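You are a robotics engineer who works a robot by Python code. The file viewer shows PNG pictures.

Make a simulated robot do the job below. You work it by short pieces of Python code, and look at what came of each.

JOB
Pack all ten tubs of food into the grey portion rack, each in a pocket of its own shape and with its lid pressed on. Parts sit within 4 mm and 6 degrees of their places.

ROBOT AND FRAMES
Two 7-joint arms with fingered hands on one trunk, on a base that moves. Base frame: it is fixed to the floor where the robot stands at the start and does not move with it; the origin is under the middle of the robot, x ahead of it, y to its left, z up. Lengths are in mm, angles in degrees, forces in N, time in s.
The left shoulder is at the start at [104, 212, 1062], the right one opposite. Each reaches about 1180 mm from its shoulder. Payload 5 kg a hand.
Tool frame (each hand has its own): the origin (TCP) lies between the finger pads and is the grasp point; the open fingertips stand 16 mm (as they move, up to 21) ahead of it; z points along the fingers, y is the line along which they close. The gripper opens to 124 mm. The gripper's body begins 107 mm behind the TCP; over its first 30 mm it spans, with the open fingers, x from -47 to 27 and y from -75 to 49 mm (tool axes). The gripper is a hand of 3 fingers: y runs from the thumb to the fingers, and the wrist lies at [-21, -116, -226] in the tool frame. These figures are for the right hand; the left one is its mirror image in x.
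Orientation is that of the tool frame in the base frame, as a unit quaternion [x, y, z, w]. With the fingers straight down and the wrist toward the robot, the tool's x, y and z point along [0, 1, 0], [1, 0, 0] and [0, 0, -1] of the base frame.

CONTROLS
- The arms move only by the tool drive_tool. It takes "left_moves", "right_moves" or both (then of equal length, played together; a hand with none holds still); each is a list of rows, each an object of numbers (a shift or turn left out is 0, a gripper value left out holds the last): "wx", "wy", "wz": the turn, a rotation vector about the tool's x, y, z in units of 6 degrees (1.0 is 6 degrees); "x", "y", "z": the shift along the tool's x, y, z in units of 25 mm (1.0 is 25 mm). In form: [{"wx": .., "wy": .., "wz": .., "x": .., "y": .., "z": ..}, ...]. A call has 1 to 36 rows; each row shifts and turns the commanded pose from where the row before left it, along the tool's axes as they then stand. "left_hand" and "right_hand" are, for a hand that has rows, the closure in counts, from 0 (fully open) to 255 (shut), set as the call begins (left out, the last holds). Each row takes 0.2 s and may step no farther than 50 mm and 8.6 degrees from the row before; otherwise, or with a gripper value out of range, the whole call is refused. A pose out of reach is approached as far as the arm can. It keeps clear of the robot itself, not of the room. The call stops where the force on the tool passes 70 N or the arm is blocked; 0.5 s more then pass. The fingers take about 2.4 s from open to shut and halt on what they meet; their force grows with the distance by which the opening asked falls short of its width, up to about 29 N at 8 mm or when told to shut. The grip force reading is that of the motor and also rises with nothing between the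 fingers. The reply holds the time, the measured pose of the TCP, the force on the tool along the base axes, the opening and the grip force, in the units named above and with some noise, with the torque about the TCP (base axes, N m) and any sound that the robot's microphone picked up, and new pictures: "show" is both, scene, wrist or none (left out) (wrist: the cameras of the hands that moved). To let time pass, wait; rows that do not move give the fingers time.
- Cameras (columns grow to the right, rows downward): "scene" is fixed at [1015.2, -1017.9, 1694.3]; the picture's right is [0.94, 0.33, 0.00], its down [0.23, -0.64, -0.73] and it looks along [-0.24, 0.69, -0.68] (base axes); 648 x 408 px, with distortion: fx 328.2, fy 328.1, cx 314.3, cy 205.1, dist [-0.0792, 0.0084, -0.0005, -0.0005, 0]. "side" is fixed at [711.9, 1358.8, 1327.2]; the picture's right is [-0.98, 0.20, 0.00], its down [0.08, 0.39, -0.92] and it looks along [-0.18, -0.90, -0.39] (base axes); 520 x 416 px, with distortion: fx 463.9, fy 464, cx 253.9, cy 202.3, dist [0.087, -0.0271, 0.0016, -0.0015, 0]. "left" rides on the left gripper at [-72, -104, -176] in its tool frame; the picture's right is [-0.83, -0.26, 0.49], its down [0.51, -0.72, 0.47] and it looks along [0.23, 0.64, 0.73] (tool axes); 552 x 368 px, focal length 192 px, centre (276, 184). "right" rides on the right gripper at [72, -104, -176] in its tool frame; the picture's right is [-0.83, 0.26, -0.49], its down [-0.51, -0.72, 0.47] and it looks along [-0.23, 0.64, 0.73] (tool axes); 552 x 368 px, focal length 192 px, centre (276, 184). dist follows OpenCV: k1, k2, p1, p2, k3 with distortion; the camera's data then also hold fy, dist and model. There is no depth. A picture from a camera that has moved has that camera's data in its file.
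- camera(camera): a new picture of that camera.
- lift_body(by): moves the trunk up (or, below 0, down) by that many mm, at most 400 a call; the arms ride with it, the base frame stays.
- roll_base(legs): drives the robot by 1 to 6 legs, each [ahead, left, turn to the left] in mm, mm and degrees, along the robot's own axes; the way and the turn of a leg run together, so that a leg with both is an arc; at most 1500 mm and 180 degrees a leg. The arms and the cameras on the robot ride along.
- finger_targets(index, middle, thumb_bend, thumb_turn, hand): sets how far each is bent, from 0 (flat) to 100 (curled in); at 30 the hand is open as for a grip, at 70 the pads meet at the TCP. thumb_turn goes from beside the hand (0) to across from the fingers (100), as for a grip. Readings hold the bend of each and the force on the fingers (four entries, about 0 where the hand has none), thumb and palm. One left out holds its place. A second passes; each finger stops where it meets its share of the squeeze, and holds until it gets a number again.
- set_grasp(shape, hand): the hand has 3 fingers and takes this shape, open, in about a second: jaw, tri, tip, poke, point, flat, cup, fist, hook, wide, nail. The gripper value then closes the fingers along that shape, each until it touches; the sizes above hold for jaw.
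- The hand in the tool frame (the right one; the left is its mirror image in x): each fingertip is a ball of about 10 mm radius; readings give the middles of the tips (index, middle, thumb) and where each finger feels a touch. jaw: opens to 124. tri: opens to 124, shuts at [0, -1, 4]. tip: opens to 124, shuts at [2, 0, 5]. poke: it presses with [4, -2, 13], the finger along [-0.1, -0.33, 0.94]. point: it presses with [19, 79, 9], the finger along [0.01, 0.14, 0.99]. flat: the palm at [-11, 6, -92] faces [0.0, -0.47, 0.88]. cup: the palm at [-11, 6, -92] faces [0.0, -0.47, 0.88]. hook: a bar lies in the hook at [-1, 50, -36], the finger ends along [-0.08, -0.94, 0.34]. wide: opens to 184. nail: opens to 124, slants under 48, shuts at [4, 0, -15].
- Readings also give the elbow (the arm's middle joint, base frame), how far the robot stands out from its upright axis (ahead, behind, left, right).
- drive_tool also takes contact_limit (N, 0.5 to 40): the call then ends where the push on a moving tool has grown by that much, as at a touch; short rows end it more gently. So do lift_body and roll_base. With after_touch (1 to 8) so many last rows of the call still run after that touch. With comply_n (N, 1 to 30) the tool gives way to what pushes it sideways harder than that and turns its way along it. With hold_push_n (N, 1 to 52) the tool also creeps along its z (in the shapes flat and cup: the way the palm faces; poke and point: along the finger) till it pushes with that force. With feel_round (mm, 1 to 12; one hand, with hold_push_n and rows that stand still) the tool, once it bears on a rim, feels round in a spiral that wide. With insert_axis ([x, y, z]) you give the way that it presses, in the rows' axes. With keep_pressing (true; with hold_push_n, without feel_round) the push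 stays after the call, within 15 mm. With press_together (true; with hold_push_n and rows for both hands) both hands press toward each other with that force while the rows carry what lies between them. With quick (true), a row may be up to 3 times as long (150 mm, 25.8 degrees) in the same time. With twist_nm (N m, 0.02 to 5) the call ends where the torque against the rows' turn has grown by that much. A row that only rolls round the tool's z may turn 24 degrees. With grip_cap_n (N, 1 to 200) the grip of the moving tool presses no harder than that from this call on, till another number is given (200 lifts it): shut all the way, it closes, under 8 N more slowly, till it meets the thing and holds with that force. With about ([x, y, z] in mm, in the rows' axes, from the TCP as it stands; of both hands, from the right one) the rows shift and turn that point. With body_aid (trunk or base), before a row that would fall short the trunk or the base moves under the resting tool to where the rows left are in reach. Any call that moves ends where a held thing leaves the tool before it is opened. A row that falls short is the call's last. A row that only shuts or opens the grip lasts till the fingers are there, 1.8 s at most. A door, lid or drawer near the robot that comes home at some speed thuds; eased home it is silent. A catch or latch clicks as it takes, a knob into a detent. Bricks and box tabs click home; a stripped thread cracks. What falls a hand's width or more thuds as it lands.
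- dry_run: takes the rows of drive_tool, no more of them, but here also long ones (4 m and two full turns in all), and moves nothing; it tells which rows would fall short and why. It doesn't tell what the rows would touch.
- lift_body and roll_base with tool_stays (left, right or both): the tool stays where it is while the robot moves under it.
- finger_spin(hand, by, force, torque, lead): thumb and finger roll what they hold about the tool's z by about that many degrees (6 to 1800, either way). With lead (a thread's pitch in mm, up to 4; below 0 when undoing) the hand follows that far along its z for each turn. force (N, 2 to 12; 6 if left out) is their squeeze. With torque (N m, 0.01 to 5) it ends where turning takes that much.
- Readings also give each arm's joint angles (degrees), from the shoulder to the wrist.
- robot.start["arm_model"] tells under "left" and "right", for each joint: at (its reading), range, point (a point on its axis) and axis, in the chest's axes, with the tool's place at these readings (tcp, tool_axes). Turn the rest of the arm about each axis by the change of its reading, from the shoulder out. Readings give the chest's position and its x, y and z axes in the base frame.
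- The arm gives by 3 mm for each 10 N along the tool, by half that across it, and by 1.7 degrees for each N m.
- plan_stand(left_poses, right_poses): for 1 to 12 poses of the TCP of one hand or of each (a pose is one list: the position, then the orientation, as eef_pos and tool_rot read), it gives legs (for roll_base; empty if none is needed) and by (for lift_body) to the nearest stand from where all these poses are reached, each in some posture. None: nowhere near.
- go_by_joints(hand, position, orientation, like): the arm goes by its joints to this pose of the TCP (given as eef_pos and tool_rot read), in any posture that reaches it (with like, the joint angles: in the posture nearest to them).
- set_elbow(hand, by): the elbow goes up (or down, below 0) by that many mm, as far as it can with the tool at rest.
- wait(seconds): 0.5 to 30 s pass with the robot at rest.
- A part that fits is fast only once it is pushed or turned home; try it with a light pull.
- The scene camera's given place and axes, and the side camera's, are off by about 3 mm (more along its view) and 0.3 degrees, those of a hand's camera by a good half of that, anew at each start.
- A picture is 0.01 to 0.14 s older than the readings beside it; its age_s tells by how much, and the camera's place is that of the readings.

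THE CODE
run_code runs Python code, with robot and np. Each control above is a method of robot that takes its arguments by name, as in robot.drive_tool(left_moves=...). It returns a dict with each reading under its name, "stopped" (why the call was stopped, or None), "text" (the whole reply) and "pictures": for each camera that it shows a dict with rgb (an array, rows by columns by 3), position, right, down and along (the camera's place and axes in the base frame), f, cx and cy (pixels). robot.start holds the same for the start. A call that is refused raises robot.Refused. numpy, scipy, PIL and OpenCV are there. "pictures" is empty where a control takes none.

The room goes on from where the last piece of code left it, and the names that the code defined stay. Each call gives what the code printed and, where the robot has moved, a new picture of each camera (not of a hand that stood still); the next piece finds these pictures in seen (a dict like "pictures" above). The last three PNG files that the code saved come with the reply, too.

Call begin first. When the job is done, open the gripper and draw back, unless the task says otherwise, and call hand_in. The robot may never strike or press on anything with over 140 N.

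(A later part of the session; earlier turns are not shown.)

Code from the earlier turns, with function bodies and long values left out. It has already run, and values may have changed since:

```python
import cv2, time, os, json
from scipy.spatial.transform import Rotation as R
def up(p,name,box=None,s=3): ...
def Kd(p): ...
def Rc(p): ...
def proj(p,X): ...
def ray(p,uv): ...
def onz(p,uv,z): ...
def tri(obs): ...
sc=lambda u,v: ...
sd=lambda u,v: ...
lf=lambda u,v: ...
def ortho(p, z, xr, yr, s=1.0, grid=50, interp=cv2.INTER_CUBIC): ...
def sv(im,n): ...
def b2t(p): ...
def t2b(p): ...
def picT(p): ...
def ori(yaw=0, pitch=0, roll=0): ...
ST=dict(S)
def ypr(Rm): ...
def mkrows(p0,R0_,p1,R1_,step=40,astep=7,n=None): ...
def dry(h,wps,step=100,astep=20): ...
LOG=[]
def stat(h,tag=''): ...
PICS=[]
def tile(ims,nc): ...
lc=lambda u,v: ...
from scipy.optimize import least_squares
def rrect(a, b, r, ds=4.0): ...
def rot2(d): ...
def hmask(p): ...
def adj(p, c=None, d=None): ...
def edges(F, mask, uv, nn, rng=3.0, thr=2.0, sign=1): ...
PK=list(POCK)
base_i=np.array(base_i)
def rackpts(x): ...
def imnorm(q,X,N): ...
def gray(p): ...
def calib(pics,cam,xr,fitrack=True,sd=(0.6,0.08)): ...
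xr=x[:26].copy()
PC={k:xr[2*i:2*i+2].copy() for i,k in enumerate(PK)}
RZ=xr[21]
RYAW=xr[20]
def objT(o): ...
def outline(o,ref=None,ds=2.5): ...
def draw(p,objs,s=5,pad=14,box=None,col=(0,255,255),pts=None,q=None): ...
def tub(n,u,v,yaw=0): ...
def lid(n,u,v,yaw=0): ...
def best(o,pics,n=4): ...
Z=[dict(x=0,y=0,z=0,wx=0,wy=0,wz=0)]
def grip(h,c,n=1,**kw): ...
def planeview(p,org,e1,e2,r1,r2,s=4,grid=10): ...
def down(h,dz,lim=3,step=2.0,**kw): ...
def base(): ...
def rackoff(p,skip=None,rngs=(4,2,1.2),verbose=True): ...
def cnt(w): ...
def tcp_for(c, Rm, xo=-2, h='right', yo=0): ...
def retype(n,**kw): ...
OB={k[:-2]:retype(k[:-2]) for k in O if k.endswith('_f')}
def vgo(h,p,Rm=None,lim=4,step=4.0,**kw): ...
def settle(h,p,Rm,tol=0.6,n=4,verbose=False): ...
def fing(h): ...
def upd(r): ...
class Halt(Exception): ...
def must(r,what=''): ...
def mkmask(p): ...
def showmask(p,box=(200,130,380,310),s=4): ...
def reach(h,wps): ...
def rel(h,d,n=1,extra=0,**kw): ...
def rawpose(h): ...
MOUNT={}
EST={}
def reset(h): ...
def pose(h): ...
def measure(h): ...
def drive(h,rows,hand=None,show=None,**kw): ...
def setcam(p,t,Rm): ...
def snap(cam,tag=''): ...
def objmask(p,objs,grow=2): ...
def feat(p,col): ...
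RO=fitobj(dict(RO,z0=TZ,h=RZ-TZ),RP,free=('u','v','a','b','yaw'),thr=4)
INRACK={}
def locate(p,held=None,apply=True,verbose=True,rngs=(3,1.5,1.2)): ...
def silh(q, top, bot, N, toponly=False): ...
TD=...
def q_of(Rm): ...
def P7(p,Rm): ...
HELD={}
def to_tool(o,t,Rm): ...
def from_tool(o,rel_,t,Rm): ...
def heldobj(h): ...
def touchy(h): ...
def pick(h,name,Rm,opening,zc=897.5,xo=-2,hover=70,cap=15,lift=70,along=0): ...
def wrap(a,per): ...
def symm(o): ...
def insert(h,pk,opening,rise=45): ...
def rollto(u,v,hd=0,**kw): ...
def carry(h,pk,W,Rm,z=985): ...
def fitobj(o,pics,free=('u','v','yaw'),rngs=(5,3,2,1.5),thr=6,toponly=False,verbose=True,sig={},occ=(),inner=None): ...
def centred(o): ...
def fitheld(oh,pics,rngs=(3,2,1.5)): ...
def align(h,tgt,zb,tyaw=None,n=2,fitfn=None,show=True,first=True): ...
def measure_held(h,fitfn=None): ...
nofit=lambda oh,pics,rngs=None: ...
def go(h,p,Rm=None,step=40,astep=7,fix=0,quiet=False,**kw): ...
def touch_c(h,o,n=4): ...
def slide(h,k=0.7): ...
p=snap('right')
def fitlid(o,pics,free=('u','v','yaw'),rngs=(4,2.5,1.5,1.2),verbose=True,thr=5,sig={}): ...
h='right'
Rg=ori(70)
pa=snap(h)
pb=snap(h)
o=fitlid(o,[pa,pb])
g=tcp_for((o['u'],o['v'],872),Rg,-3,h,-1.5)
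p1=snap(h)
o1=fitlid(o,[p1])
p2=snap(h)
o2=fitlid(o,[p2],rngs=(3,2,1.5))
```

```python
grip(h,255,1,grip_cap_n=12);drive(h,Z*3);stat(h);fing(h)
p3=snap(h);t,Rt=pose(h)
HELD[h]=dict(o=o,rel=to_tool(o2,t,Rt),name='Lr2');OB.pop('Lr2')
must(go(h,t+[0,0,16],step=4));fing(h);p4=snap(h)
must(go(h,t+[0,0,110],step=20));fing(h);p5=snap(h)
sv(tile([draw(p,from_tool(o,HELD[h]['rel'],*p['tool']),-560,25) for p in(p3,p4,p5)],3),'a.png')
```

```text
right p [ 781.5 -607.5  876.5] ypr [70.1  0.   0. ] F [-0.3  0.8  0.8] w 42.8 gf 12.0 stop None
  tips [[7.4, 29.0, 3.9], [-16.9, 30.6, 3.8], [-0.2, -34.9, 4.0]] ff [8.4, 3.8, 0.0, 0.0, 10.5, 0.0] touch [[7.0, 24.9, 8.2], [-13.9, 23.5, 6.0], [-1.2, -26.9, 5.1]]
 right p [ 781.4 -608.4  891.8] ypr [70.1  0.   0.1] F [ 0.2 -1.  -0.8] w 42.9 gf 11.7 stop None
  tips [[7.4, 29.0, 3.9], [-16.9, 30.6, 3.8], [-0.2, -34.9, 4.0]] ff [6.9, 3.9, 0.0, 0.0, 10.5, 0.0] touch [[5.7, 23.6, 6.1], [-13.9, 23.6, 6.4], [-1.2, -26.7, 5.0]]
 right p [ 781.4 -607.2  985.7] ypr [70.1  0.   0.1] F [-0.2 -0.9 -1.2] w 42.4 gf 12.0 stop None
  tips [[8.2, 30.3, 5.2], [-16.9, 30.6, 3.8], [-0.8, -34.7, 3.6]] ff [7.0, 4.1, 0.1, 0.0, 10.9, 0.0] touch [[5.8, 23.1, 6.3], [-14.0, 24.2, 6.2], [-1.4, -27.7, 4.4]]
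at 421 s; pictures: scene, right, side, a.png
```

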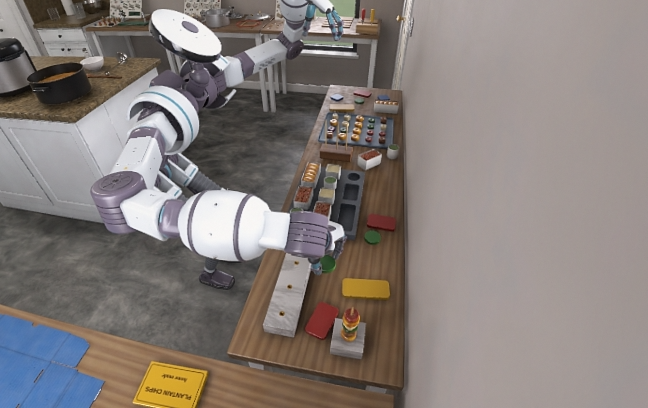

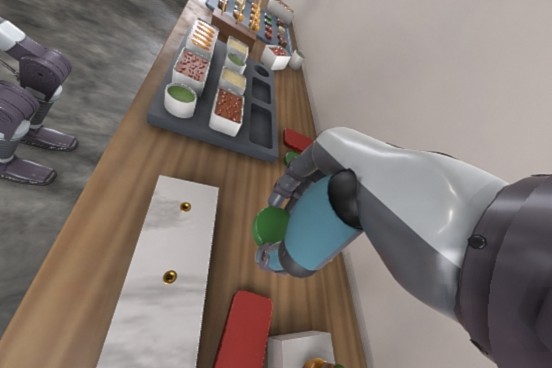

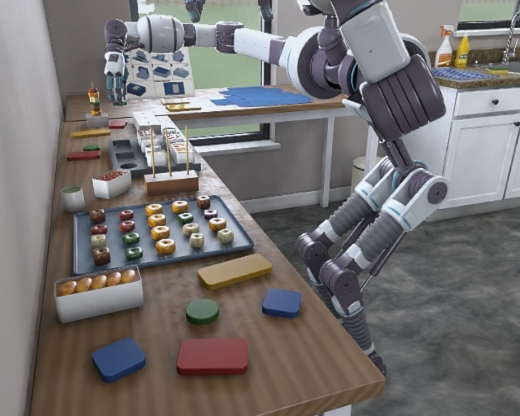

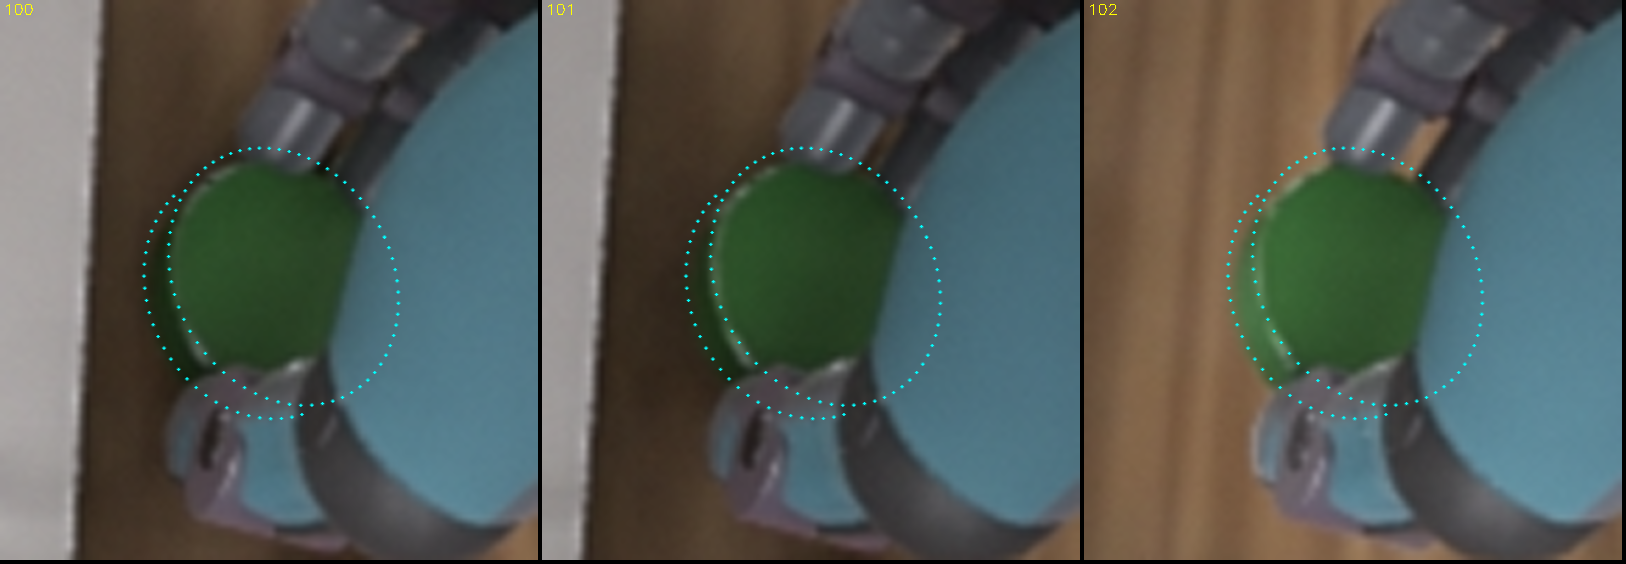

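```python
RIM=916.5
def rimobj(pk):
    o=INRACK[pk];return dict(o,z0=RIM-25,h=25,taper=0.8,wall=3.0,tx=0,ty=0,**{k:TD[pk[0]][k] for k in 'abr'})
def others(pk): return [o for k,o in INRACK.items() if k!=pk]
def occl(p,pk):
    # tubs nearer to the camera
    c=p['position'];d=lambda o:np.hypot(o['u']-c[0],o['v']-c[1]);return [o for k,o in INRACK.items() if k!=pk and d(o)<d(INRACK[pk])]
MP=[]
for q,Q in [((750,-440,1000),ori(0)),((790,-330,1000),ori(0)),((790,-220,1000),ori(0)),((760,-200,1010),ori(60)),((740,-330,1010),ori(70))]:
    must(go(h,q,Q,quiet=True));p=snap(h);p['mask']=p['mask']|objmask(p,[heldobj(h)],2);locate(p,held=heldobj(h));MP.append(p)
for pk in INRACK:
    o=rimobj(pk);f=fitobj(o,MP,free=('u','v','yaw','z0','a','b','wall'),rngs=(2.5,1.5,1.2),toponly=True,verbose=False)
    print(pk,'off',np.round([f['u']-PC[pk][0],f['v']-PC[pk][1],f['yaw']-RYAW],1),'rim %.1f a %.1f b %.1f wall %.1f n %d med %.2f'%(f['z0']+25,f['a'],f['b'],f['wall'],f['n'],f['med']))
sv(draw(MP[1],[rimobj(k) for k in INRACK],-1500,10),'a.png')
```

```text
locate d [ 0.9  -0.75 -0.78 -0.   -0.04 -0.1 ] n 265 151 med 0.10
  locate d [ 1.27  0.05 -0.51 -0.1  -0.06 -0.13] n 219 77 med 0.09
  locate d [ 0.43  0.68 -1.73  0.22  0.01  0.09] n 151 94 med 0.08
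  locate d [0.62 0.8  0.05 0.08 0.01 0.09] n 135 92 med 0.09
  locate d [ 0.26  0.27 -0.78 -0.03  0.   -0.05] n 130 159 med 0.11
s2 off [-0.2 -1.2  0. ] rim 917.2 a 55.3 b 55.4 wall 2.4 n 380 med 0.13
m3 off [ 0.1 -1.1 -0.4] rim 917.6 a 54.9 b 93.2 wall 2.1 n 298 med 0.15
r3 off [-1.3 -0.9  0. ] rim 917.4 a 48.7 b 48.7 wall 3.0 n 114 med 0.13
l2 off [-0.7  0.2  0.4] rim 917.9 a 55.4 b 130.9 wall 1.8 n 333 med 0.14
s1 off [-1.3 -0.7  0.2] rim 919.0 a 54.8 b 55.3 wall 2.3 n 248 med 0.17
m2 off [-1.2  0.3 -0. ] rim 917.6 a 55.2 b 93.7 wall 2.5 n 397 med 0.11
r2 off [-0.7  0.8  0. ] rim 917.2 a 49.0 b 49.0 wall 2.4 n 261 med 0.14
at 432 s; pictures: scene, right, side, a.png
```

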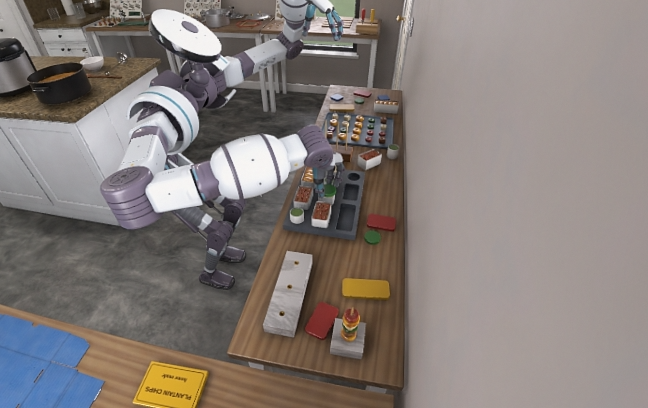

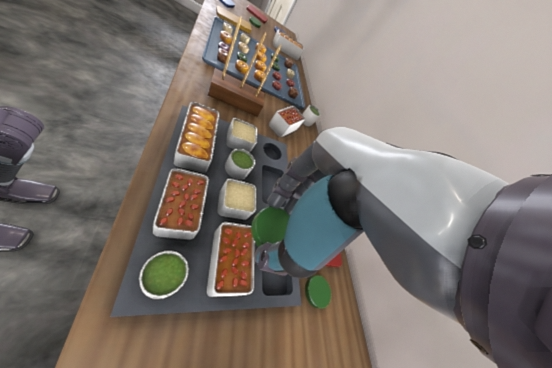

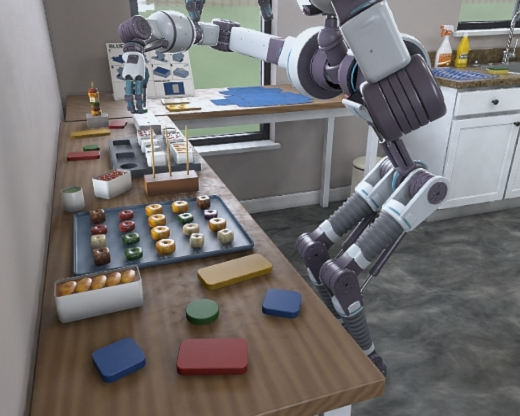

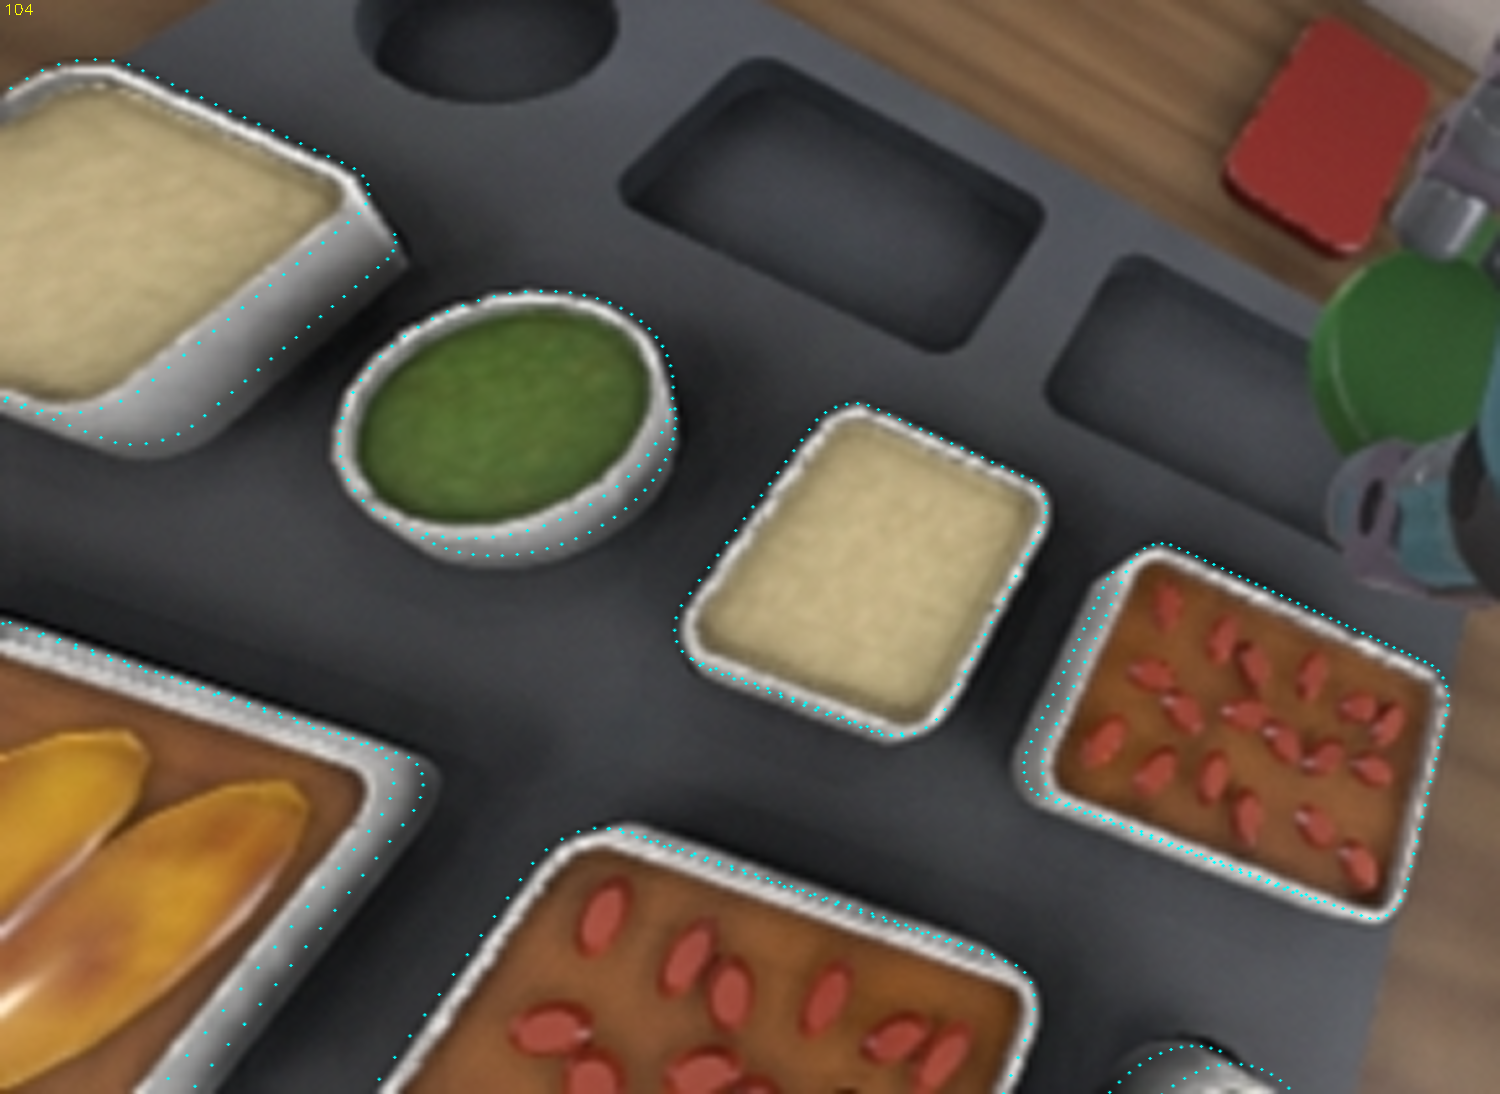

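```python
RIM=917.5
RD={'r':dict(a=49,b=49,r=24.5),'s':dict(a=55.2,b=55.2,r=8.5),'m':dict(a=55.2,b=93.2,r=8.5),'l':dict(a=55.2,b=131.2,r=8.5)}
def rimobj(pk): return dict(INRACK[pk],z0=RIM-25,h=25,taper=0.8,wall=2.4,tx=0,ty=0,**RD[pk[0]])
LIDON={};MAPPED=set()
def maprim(pk,pics):
    f=fitobj(rimobj(pk),pics,rngs=(2.5,1.5,1.2),toponly=True,verbose=False,sig=dict(u=2,v=2,yaw=1))
    INRACK[pk].update(u=f['u'],v=f['v'],yaw=f['yaw']);MAPPED.add(pk)
    print(pk,'off',np.round([f['u']-PC[pk][0],f['v']-PC[pk][1],f['yaw']-RYAW],1),'n %d med %.2f'%(f['n'],f['med']))
for pk in INRACK: maprim(pk,MP)
def locate(p,held=None,apply=True,verbose=True,rngs=(3,1.5,1.2),skip=()):
    h=p['cam'];t0,R0_=p['tool'];E=EST[h];sp=max(0.7,np.sqrt(E['vp']));sr=max(0.15,np.sqrt(E['vr']))
    X0,N=rackpts(xr);keep=np.array([PK[i] not in INRACK for i in base_i]);X0=X0[keep];N=N[keep]
    m0=hmask(p)|(objmask(p,[held],3) if held else 0)
    m=m0|objmask(p,list(INRACK.values())+list(LIDON.values())+list(OB.values()),3);G=gray(p);x=np.zeros(6);pp=dict(p)
    def cam(x): setcam(pp,t0+x[:3],R.from_rotvec(np.radians(x[3:])).as_matrix()@R0_);return adj(pp)
    top,bot,N2=outline(RO,ds=5);LM=[]
    for pk in INRACK:
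        if pk in skip or (pk not in MAPPED and pk not in LIDON): continue
        o=LIDON.get(pk) or rimobj(pk);tp,bt,Nn=outline(o,ds=3.5)
        c=p['position'];d=lambda o:np.hypot(o['u']-c[0],o['v']-c[1])
        LM.append((o,tp,bt,Nn,m0|objmask(p,[LIDON[k] for k in LIDON if k!=pk and d(LIDON[k])<d(o)],1)))
    for rng in rngs:
        q=cam(x);XX=[];ee=[];NN=[];cn=[0,0,0]
        def add(X,Nn,F,mm,thr,sg,sel,k):
            if len(X)==0: return
            uv,nn=imnorm(q,X,Nn);e,ok,b=edges(F,mm,uv,nn,rng if k<2 else min(rng,2.2),thr,sg);ok&=sel&(((X-q['position'])@q['along'])>60)
            XX.append(X[ok]);ee.append(e[ok]);NN.append(nn[ok]);cn[k]+=int(ok.sum())
        add(X0,N,G,m,2.5,1,True,0)
        add(top,N2,feat(p,'rack'),m,4,-1,np.sum(N2*(q['position']-bot),1)<0,1)
        for o,tp,bt,Nn,mm in LM:
            vv=q['position']-tp;cs=np.sum(Nn*vv,1)/np.linalg.norm(vv,axis=1)
            if o['col']=='w':
                add(tp,Nn,feat(p,'w'),mm,6,-1,cs<0,2);add(tp-Nn*o['wall'],Nn,feat(p,'w'),mm,6,1,cs>0.12,2)
            else: add(tp,Nn,feat(p,o['col']),mm,5,-1,cs<0.03,2)
        XX=np.vstack(XX);ee=np.vstack(ee);NN=np.vstack(NN)
        if len(XX)<25: print('  locate: too few edges');return None
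        def res(x):
            r=np.sum((proj(cam(x),XX)-ee)*NN,1)/max(.4,rng/4);return np.r_[np.sign(r)*np.sqrt(np.log1p(r*r))*0.6,x[:3]/sp,x[3:]/sr]
        s=least_squares(res,x);x=s.x
    rr=np.sum((proj(cam(x),XX)-ee)*NN,1)
    if verbose: print('  locate d',np.round(x,2),'n',cn,'med %.2f'%np.median(abs(rr)))
    if np.median(abs(rr))>0.4 or np.linalg.norm(x[:3])>5: raise Halt('locate poor')
    if apply:
        t,Rm=t0+x[:3],R.from_rotvec(np.radians(x[3:])).as_matrix()@R0_;setcam(p,t,Rm)
        if p is PICS[-1]: E['p']=t.copy();E['R']=Rm.copy();E['vp']=min(E['vp'],0.35**2);E['vr']=min(E['vr'],0.1**2)
    return x
def touches(h,n=6):
    A=[]
    for i in range(n):
        drive(h,Z);T=ST.get(h+'_touch')
        if T and all(x is not None for x in T): A.append(T)
    return np.median(A,0) if A else None
T=touches(h);print(T)
def circ(T,Rr=26.6):
    s=least_squares(lambda c:np.hypot(T[:,0]-c[0],T[:,1]-c[1])-Rr,[-4,-1]);return s.x,s.fun
print(circ(T))
oh=heldobj(h);print('now rel',HELD[h]['rel'][1])
for p in MP[:]:
    pp=dict(p);pp['mask']=mkmask(p);f=fitobj(from_tool(oh,HELD[h]['rel'],*p['tool']),[pp],rngs=(3,2,1.5),verbose=False);print(np.round(to_tool(f,*p['tool'])[1],1),f['n'],round(f['med'],2))
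```

```text
s2 off [-0.3 -1.2 -0. ] n 380 med 0.15
m3 off [ 0.1 -1.3 -0.3] n 298 med 0.20
r3 off [-1.2 -1.   0. ] n 114 med 0.15
l2 off [-0.7  0.   0.4] n 334 med 0.21
s1 off [-1.  -0.1  0.2] n 248 med 0.20
m2 off [-1.1  0.3 -0. ] n 390 med 0.13
r2 off [-0.8  0.7  0. ] n 260 med 0.14
[[  5.95  22.9    5.95]
 [-14.05  24.4    6.  ]
 [ -2.   -27.3    5.1 ]]
(array([-5.86, -0.94]), array([0.01, 0.03, 0.04]))
now rel [-3.15  1.48 15.95]
[-5.3  0.3 16. ] 21 0.28
[-4.6 -0.2 16. ] 18 0.13
[-4.6 -0.3 15.9] 21 0.06
[-4.6 -0.5 16. ] 20 0.13
[-4.8 -1.2 16. ] 19 0.12
at 434 s; pictures: scene, side
```

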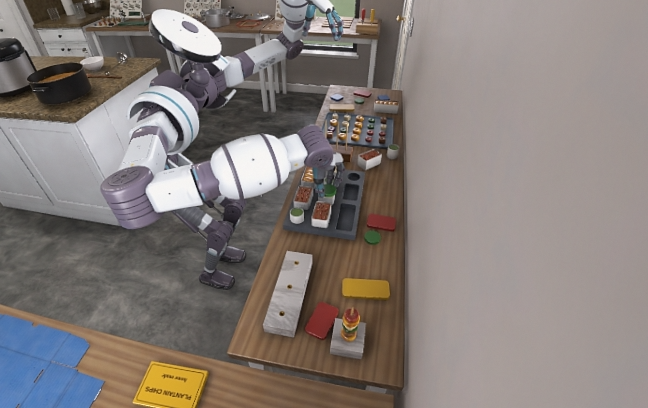

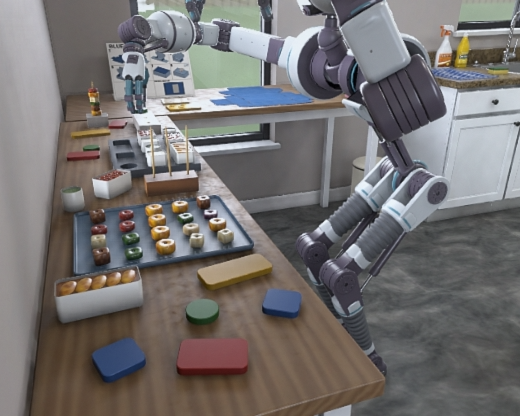

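```python
HELD[h]['rel']=(HELD[h]['rel'][0],np.array([-4.9,-0.9,16.0]))
must(go(h,(660,-370,980),ori(0)))
tg=(INRACK['r3']['u'],INRACK['r3']['v'])
align(h,tg,RIM+7,fitfn=nofit,show=False)
p1=PICS[-1]
r=vgo(h,pose(h)[0]+[0,0,-20],lim=3,step=1.0);stat(h);fing(h);print('lid bottom',heldobj(h)['z0'],ST[h+'_torque'])
p2=snap(h)
sv(tile([draw(p,[from_tool(HELD[h]['o'],HELD[h]['rel'],*p['tool']),rimobj('r3')],-700,15) for p in(p1,p2)]+[cv2.resize(p['rgb'][185:275,235:325],None,fx=8,fy=8,interpolation=cv2.INTER_CUBIC) for p in(p1,p2)],2),'a.png')
```

```text
right p [ 660.  -369.4  980.3] ypr [ 0.1 -0.2  0.4] F [ 0.8 -0.2  0.5] w 42.3 gf 11.8 stop None
  locate d [-0.08  0.98 -0.7   0.    0.15 -0.06] n [127, 62, 340] med 0.10
  in hand [-4.9 -0.9  6.8] touch [-1.9 51.2] err [ 0.7  1.2 20.1]
  locate d [ 0.38 -0.52 -0.68 -0.08  0.14 -0.03] n [128, 63, 340] med 0.10
  in hand [-4.9 -0.9  6.8] touch [-1.6 50.8] err [ 0.3 -0.7 20.1]
 right p [ 644.5 -368.4  932.6] ypr [ 0.1 -0.   0. ] F [0.1 0.3 0.9] w 42.3 gf 12.3 stop stopped in row 12 (right hand): the force on the tool changed by as much as was asked; the commanded pose now lies on the row's line, as far along as the tool got
  tips [[8.5, 29.2, 4.8], [-16.9, 30.6, 3.8], [0.0, -35.3, 4.3]] ff [8.0, 3.9, 0.0, 0.0, 10.4, 0.0] touch [[6.2, 22.1, 6.7], [-13.6, 24.9, 5.7], [-1.3, -27.3, 6.5]]
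lid bottom 916.5961928809947 [0.02, 0.0, 0.0]
at 442 s; pictures: scene, right, side, a.png
```

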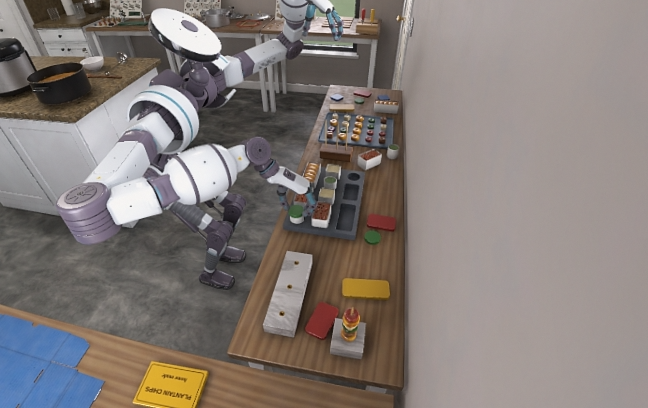

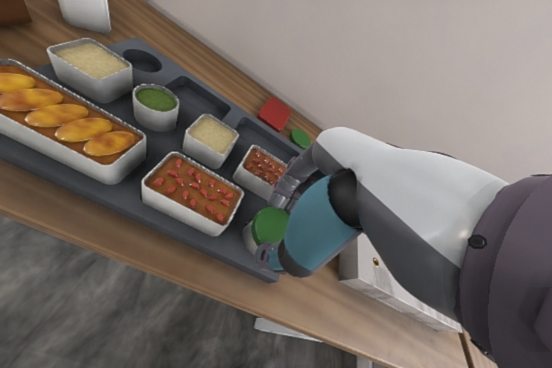

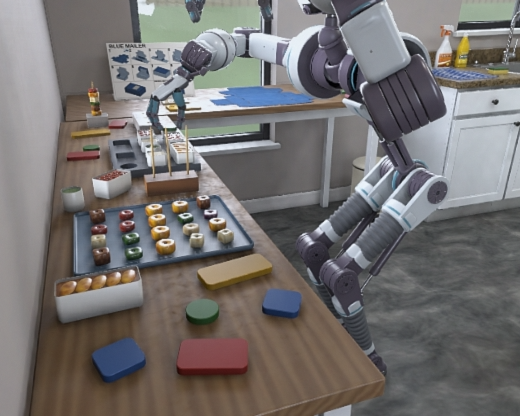

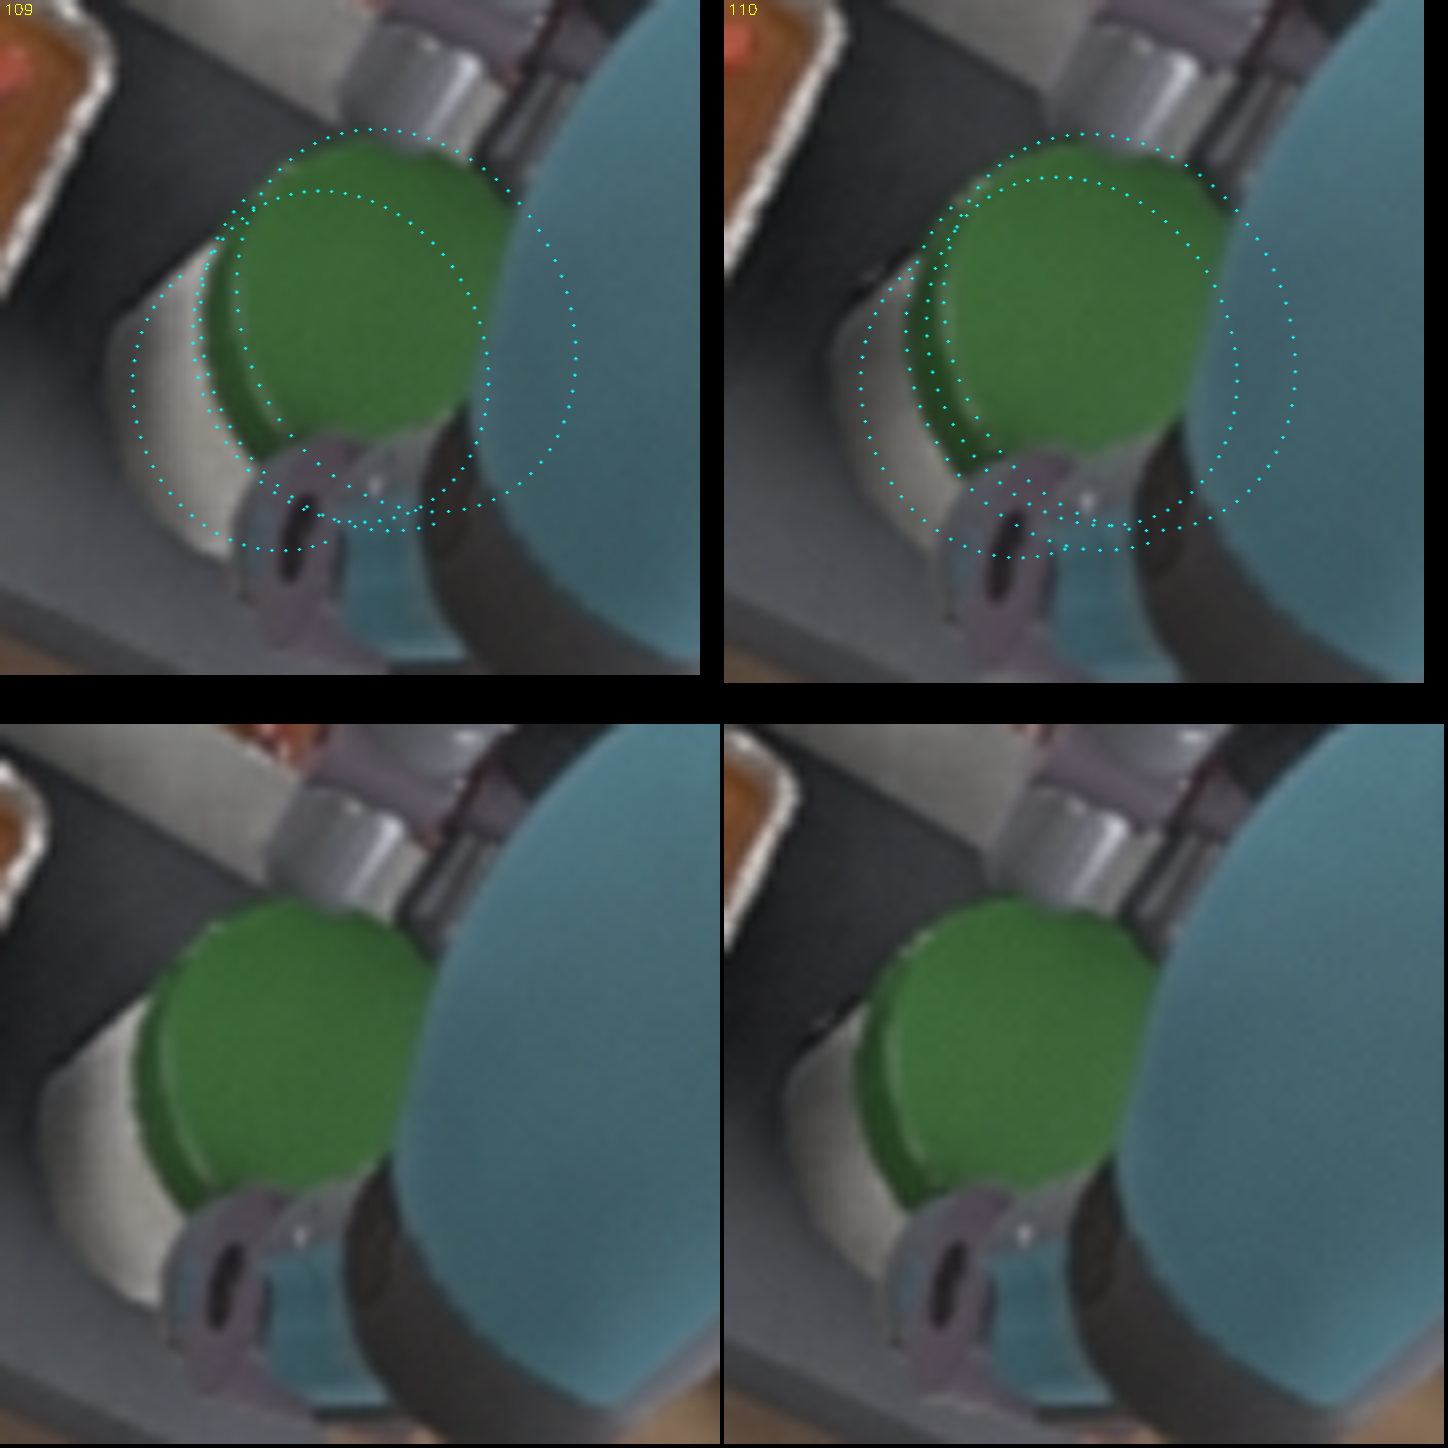

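```python
drive(h,Z*2,grip_cap_n=20)
for i in range(5):
    r=rel(h,(0,0,-0.8),extra=4);print(np.round(rawpose(h)[0],1),np.round(b2t(ST[h+'_contact_force']),1),np.round(b2t(ST[h+'_torque']),3),ST[h+'_finger forces'],ST.get(h+'_touch'))
    if abs(ST[h+'_contact_force'][2])>12: break
```

```text
[ 645.4 -368.   939. ] [ 2.6  2.6 17.8] [0.02 0.18 0.  ] [10.5, 4.6, 0.0, 0.1, 16.1, 0.0] [[5.8, 8.9, 5.5], [-12.3, 11.2, 7.5], [-1.9, -13.3, 12.3]]
at 445 s; pictures: scene, right, side
```

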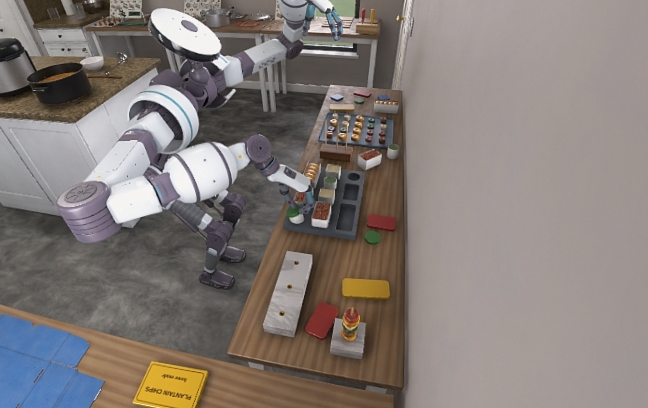

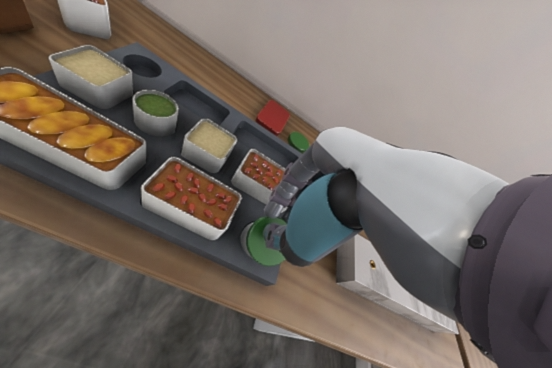

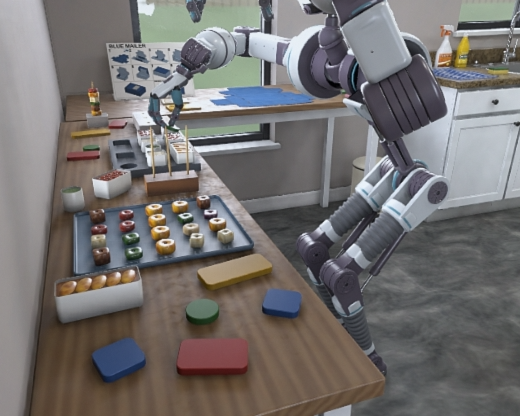

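```python
print(LOG[-2][-900:]);fing(h);stat(h)
p1=snap(h);ps=snap('scene')
rel(h,(0,0,8),n=4,extra=2);stat(h);fing(h)
rel(h,(0,0,12),n=3,extra=2);stat(h);fing(h)
p2=snap(h)
sv(tile([cv2.resize(p['rgb'][185:295,225:335],None,fx=7,fy=7,interpolation=cv2.INTER_CUBIC) for p in(p1,p2)],2),'a.png')
```

```text
687.9, -277.1, 937.6]
right_tool_rot: [0.656, 0.755, 0.001, 0.0]
right_contact_force: [1.8, 2.7, 11.8]
right_mean force: [0.55, 1.28, 4.42]
right_torque: [0.04, 0.12, 0.04]
right_grip_width: 31.6
right_grip_force: 19.5
right_shape: jaw
right_bend: [65.0, 63.0, 61.0, 100.0]
right_finger forces: [7.9, 3.2, 0.0, 0.1, 9.7, 0.1]
right_fingertips: [[7.7, 19.8, 2.5], [-14.6, 21.9, 2.8], [1.5, -17.9, 1.2]]
right_touch: [[4.4, 14.0, 5.3], [-11.8, 15.5, 6.1], [4.4, -19.4, 13.4]]
right_joint angles: [-31.6, 99.5, 66.9, 134.8, 62.3, -67.3, 60.4]
right_elbow: [336.9, -685.9, 1174.0]
right joints allow a turn about the tool's z of: [110.0, -230.0]
trunk travel left (down, up): [-330.0, 233.0]
robot x, y, heading: [45.4, -39.7, 8.1]
stands out: [675.0, 289.0, 714.0, 761.0]
chest position: [118.4, -30.6, 1150.6]
chest axes: [[0.8263, 0.1139, -0.5516], [-0.137, 0.9906, -0.0007], [0.5464, 0.0762, 0.8341]]
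  tips [[7.6, 15.3, 4.4], [-14.3, 16.5, 3.9], [-0.2, -11.0, 0.6]] ff [10.5, 4.6, 0.0, 0.1, 16.1, 0.0] touch [[5.8, 8.9, 5.5], [-12.3, 11.2, 7.5], [-1.9, -13.3, 12.3]]
 right p [ 644.7 -367.9  937.9] ypr [ 0.2 -0.1  0.1] F [ 2.6  2.6 17.8] w 18.8 gf 19.3 stop None
 right p [ 644.3 -368.1  940.7] ypr [ 0.2 -0.2 -0. ] F [1.8 0.8 5.9] w 14.9 gf 5.3 stop None
  tips [[9.4, 15.0, 4.1], [-16.0, 16.5, 4.8], [0.4, -16.1, 2.5]] ff [1.3, 2.4, 0.0, 0.1, 2.9, 0.0] touch [[5.6, 8.3, 7.8], [-12.8, 10.1, 8.7], [3.8, -15.2, 13.2]]
  >> stopped in row 4 (right hand): the held thing left the tool; the commanded pose is now the measured one
 right p [ 646.2 -368.1  950.1] ypr [ 0.2 -0.2 -0. ] F [3.1 0.2 3.3] w 11.4 gf 9.1 stop stopped in row 4 (right hand): the held thing left the tool; the commanded pose is now the measured one
  tips [[10.0, 10.3, 2.5], [-15.5, 13.5, 2.8], [0.9, -10.2, 1.6]] ff [1.4, 3.4, 0.0, 0.0, 0.0, 0.1] touch [[3.5, 8.3, 13.0], [-10.2, 8.6, 14.0], None]
at 452 s; pictures: scene, right, side, a.png
```

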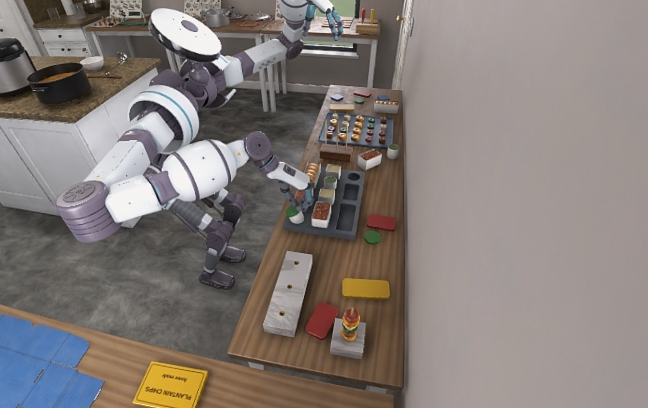

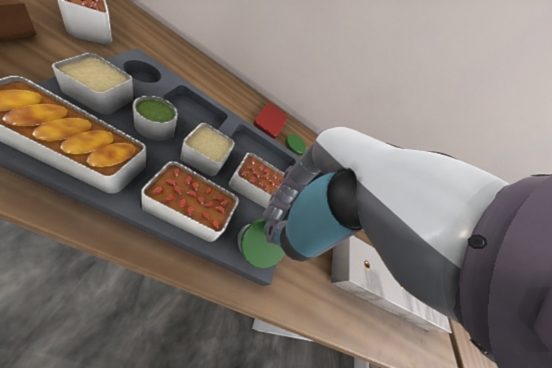

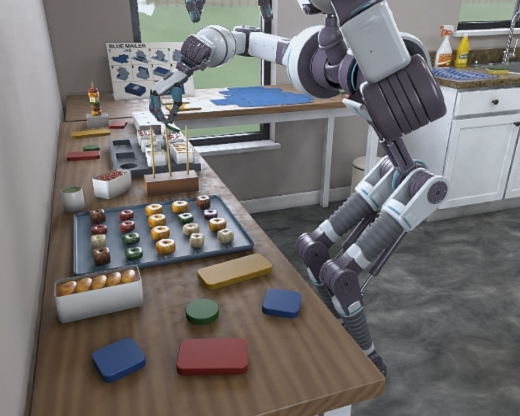

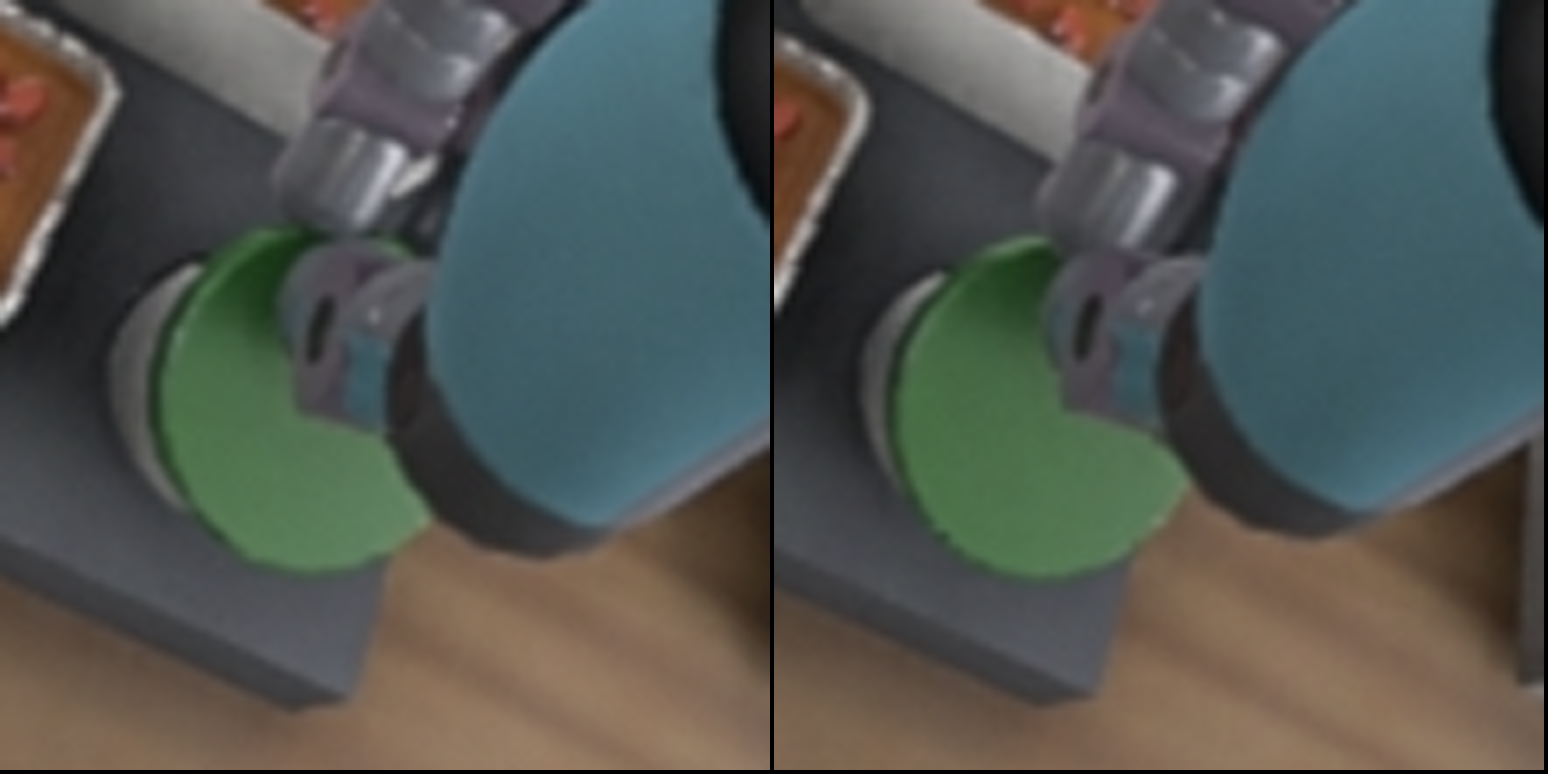

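```python
p=PICS[-1];p['mask']=mkmask(p)
lidm=dict(HELD[h]['o'])
for ty0 in(-15,-25):
    f=fitobj(dict(lidm,u=630,v=-373,z0=927,h=0,ty=ty0,tx=0,yaw=0),[p],free=('u','v','z0','tx','ty'),rngs=(6,4,2.5,1.5),sig=dict(tx=10,ty=15))
ps=snap('scene');pd=snap('side')
sv(tile([draw(p,[f,rimobj('r3')],-600,15),draw(ps,[f],-600,14),draw(pd,[f],-600,14)],3),'a.png')
up(ps,'b.png',(275,185,325,235),16)
```

```text
fit Lr2 {'u': 629.0, 'v': -369.7, 'z0': 934.3, 'tx': 4.1, 'ty': -20.9} n 36 med px 0.11
  fit Lr2 {'u': 628.7, 'v': -369.6, 'z0': 935.0, 'tx': 4.0, 'ty': -22.1} n 36 med px 0.11
at 455 s; pictures: a.png, b.png
```

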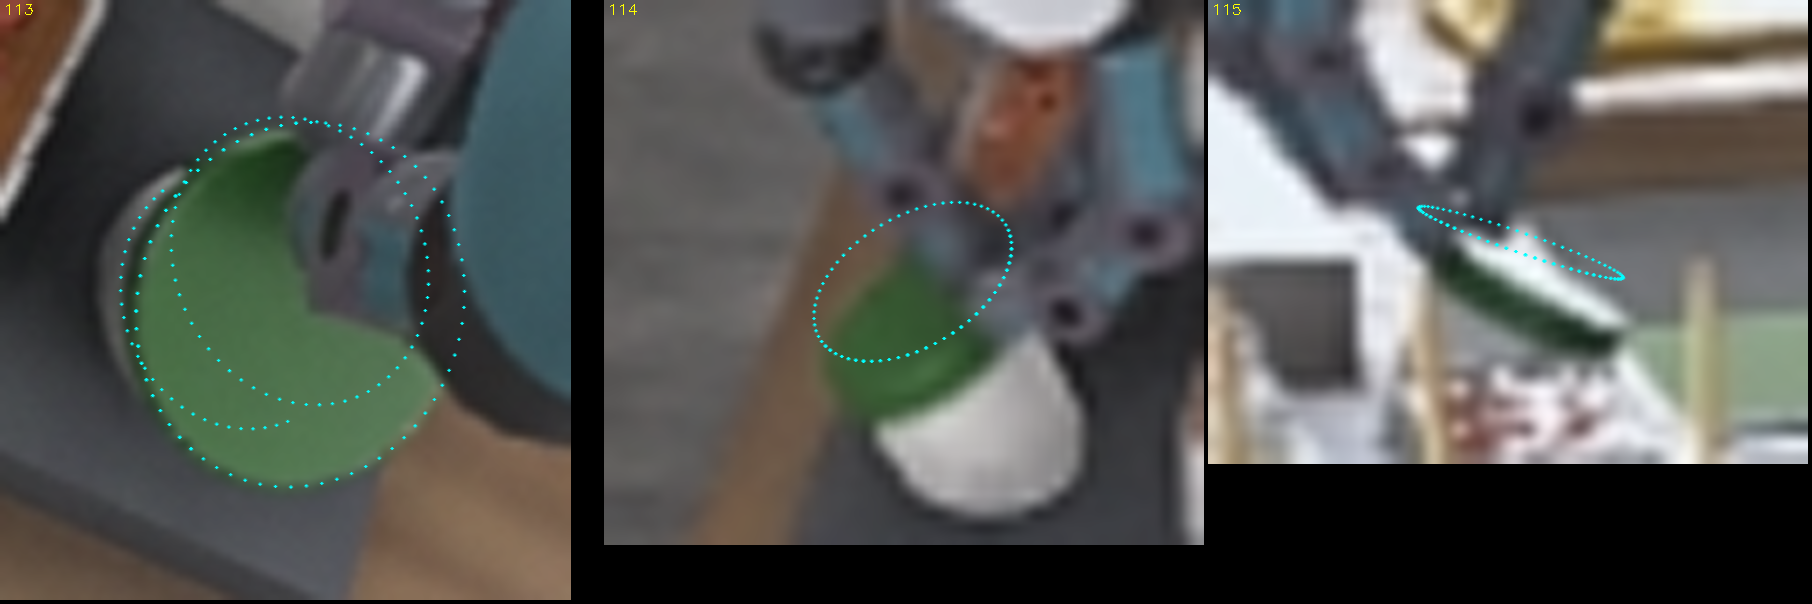

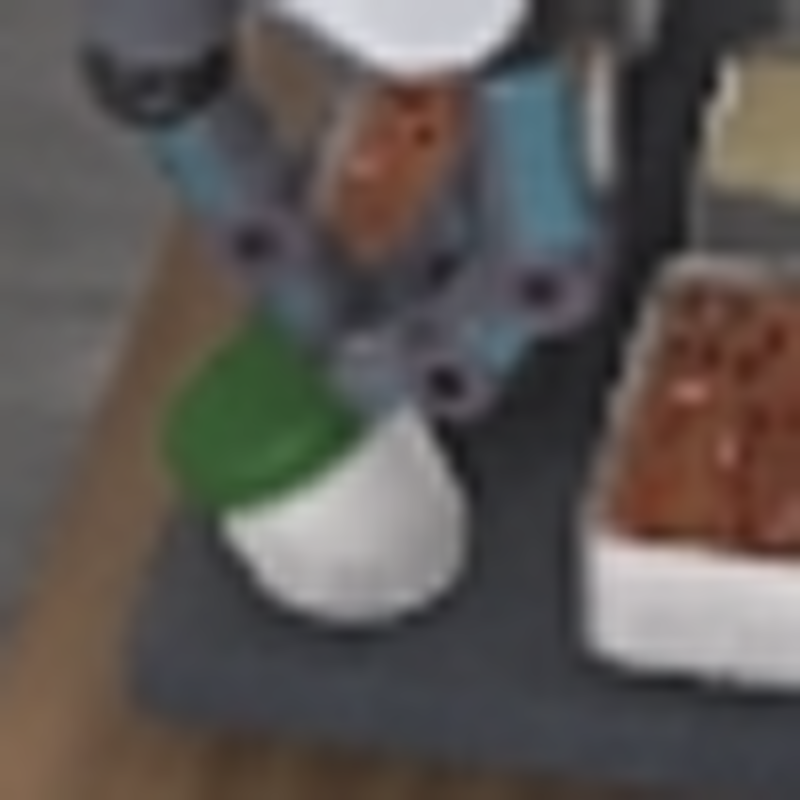

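```python
grip(h,cnt(22),3);stat(h);fing(h);pa=snap('scene')
grip(h,cnt(36),3);stat(h);fing(h);pb=snap('scene');p=snap(h)
sv(tile([cv2.resize(q['rgb'][185:235,275:325],None,fx=12,fy=12,interpolation=cv2.INTER_CUBIC) for q in(pa,pb)]+[cv2.resize(p['rgb'][185:285,225:325],None,fx=6,fy=6,interpolation=cv2.INTER_CUBIC)],3),'a.png')
```

```text
right p [ 646.2 -368.1  950.1] ypr [ 0.2 -0.1  0. ] F [-0.2  0.5 -0.2] w 20.9 gf 0.0 stop None
  tips [[7.6, 20.0, 4.7], [-15.0, 20.3, 4.9], [1.0, -22.3, 3.8]] ff [0.0, 0.0, 0.0, 0.0, 0.0, 0.1] touch None
 right p [ 646.2 -368.1  950.1] ypr [ 0.2 -0.1  0. ] F [ 0.1 -0.5 -0.2] w 32.4 gf 0.0 stop None
  tips [[8.3, 28.1, 4.7], [-15.3, 28.9, 4.3], [0.4, -27.7, 3.3]] ff [0.0, 0.0, 0.1, 0.0, 0.1, 0.0] touch None
at 460 s; pictures: scene, right, side, a.png
```

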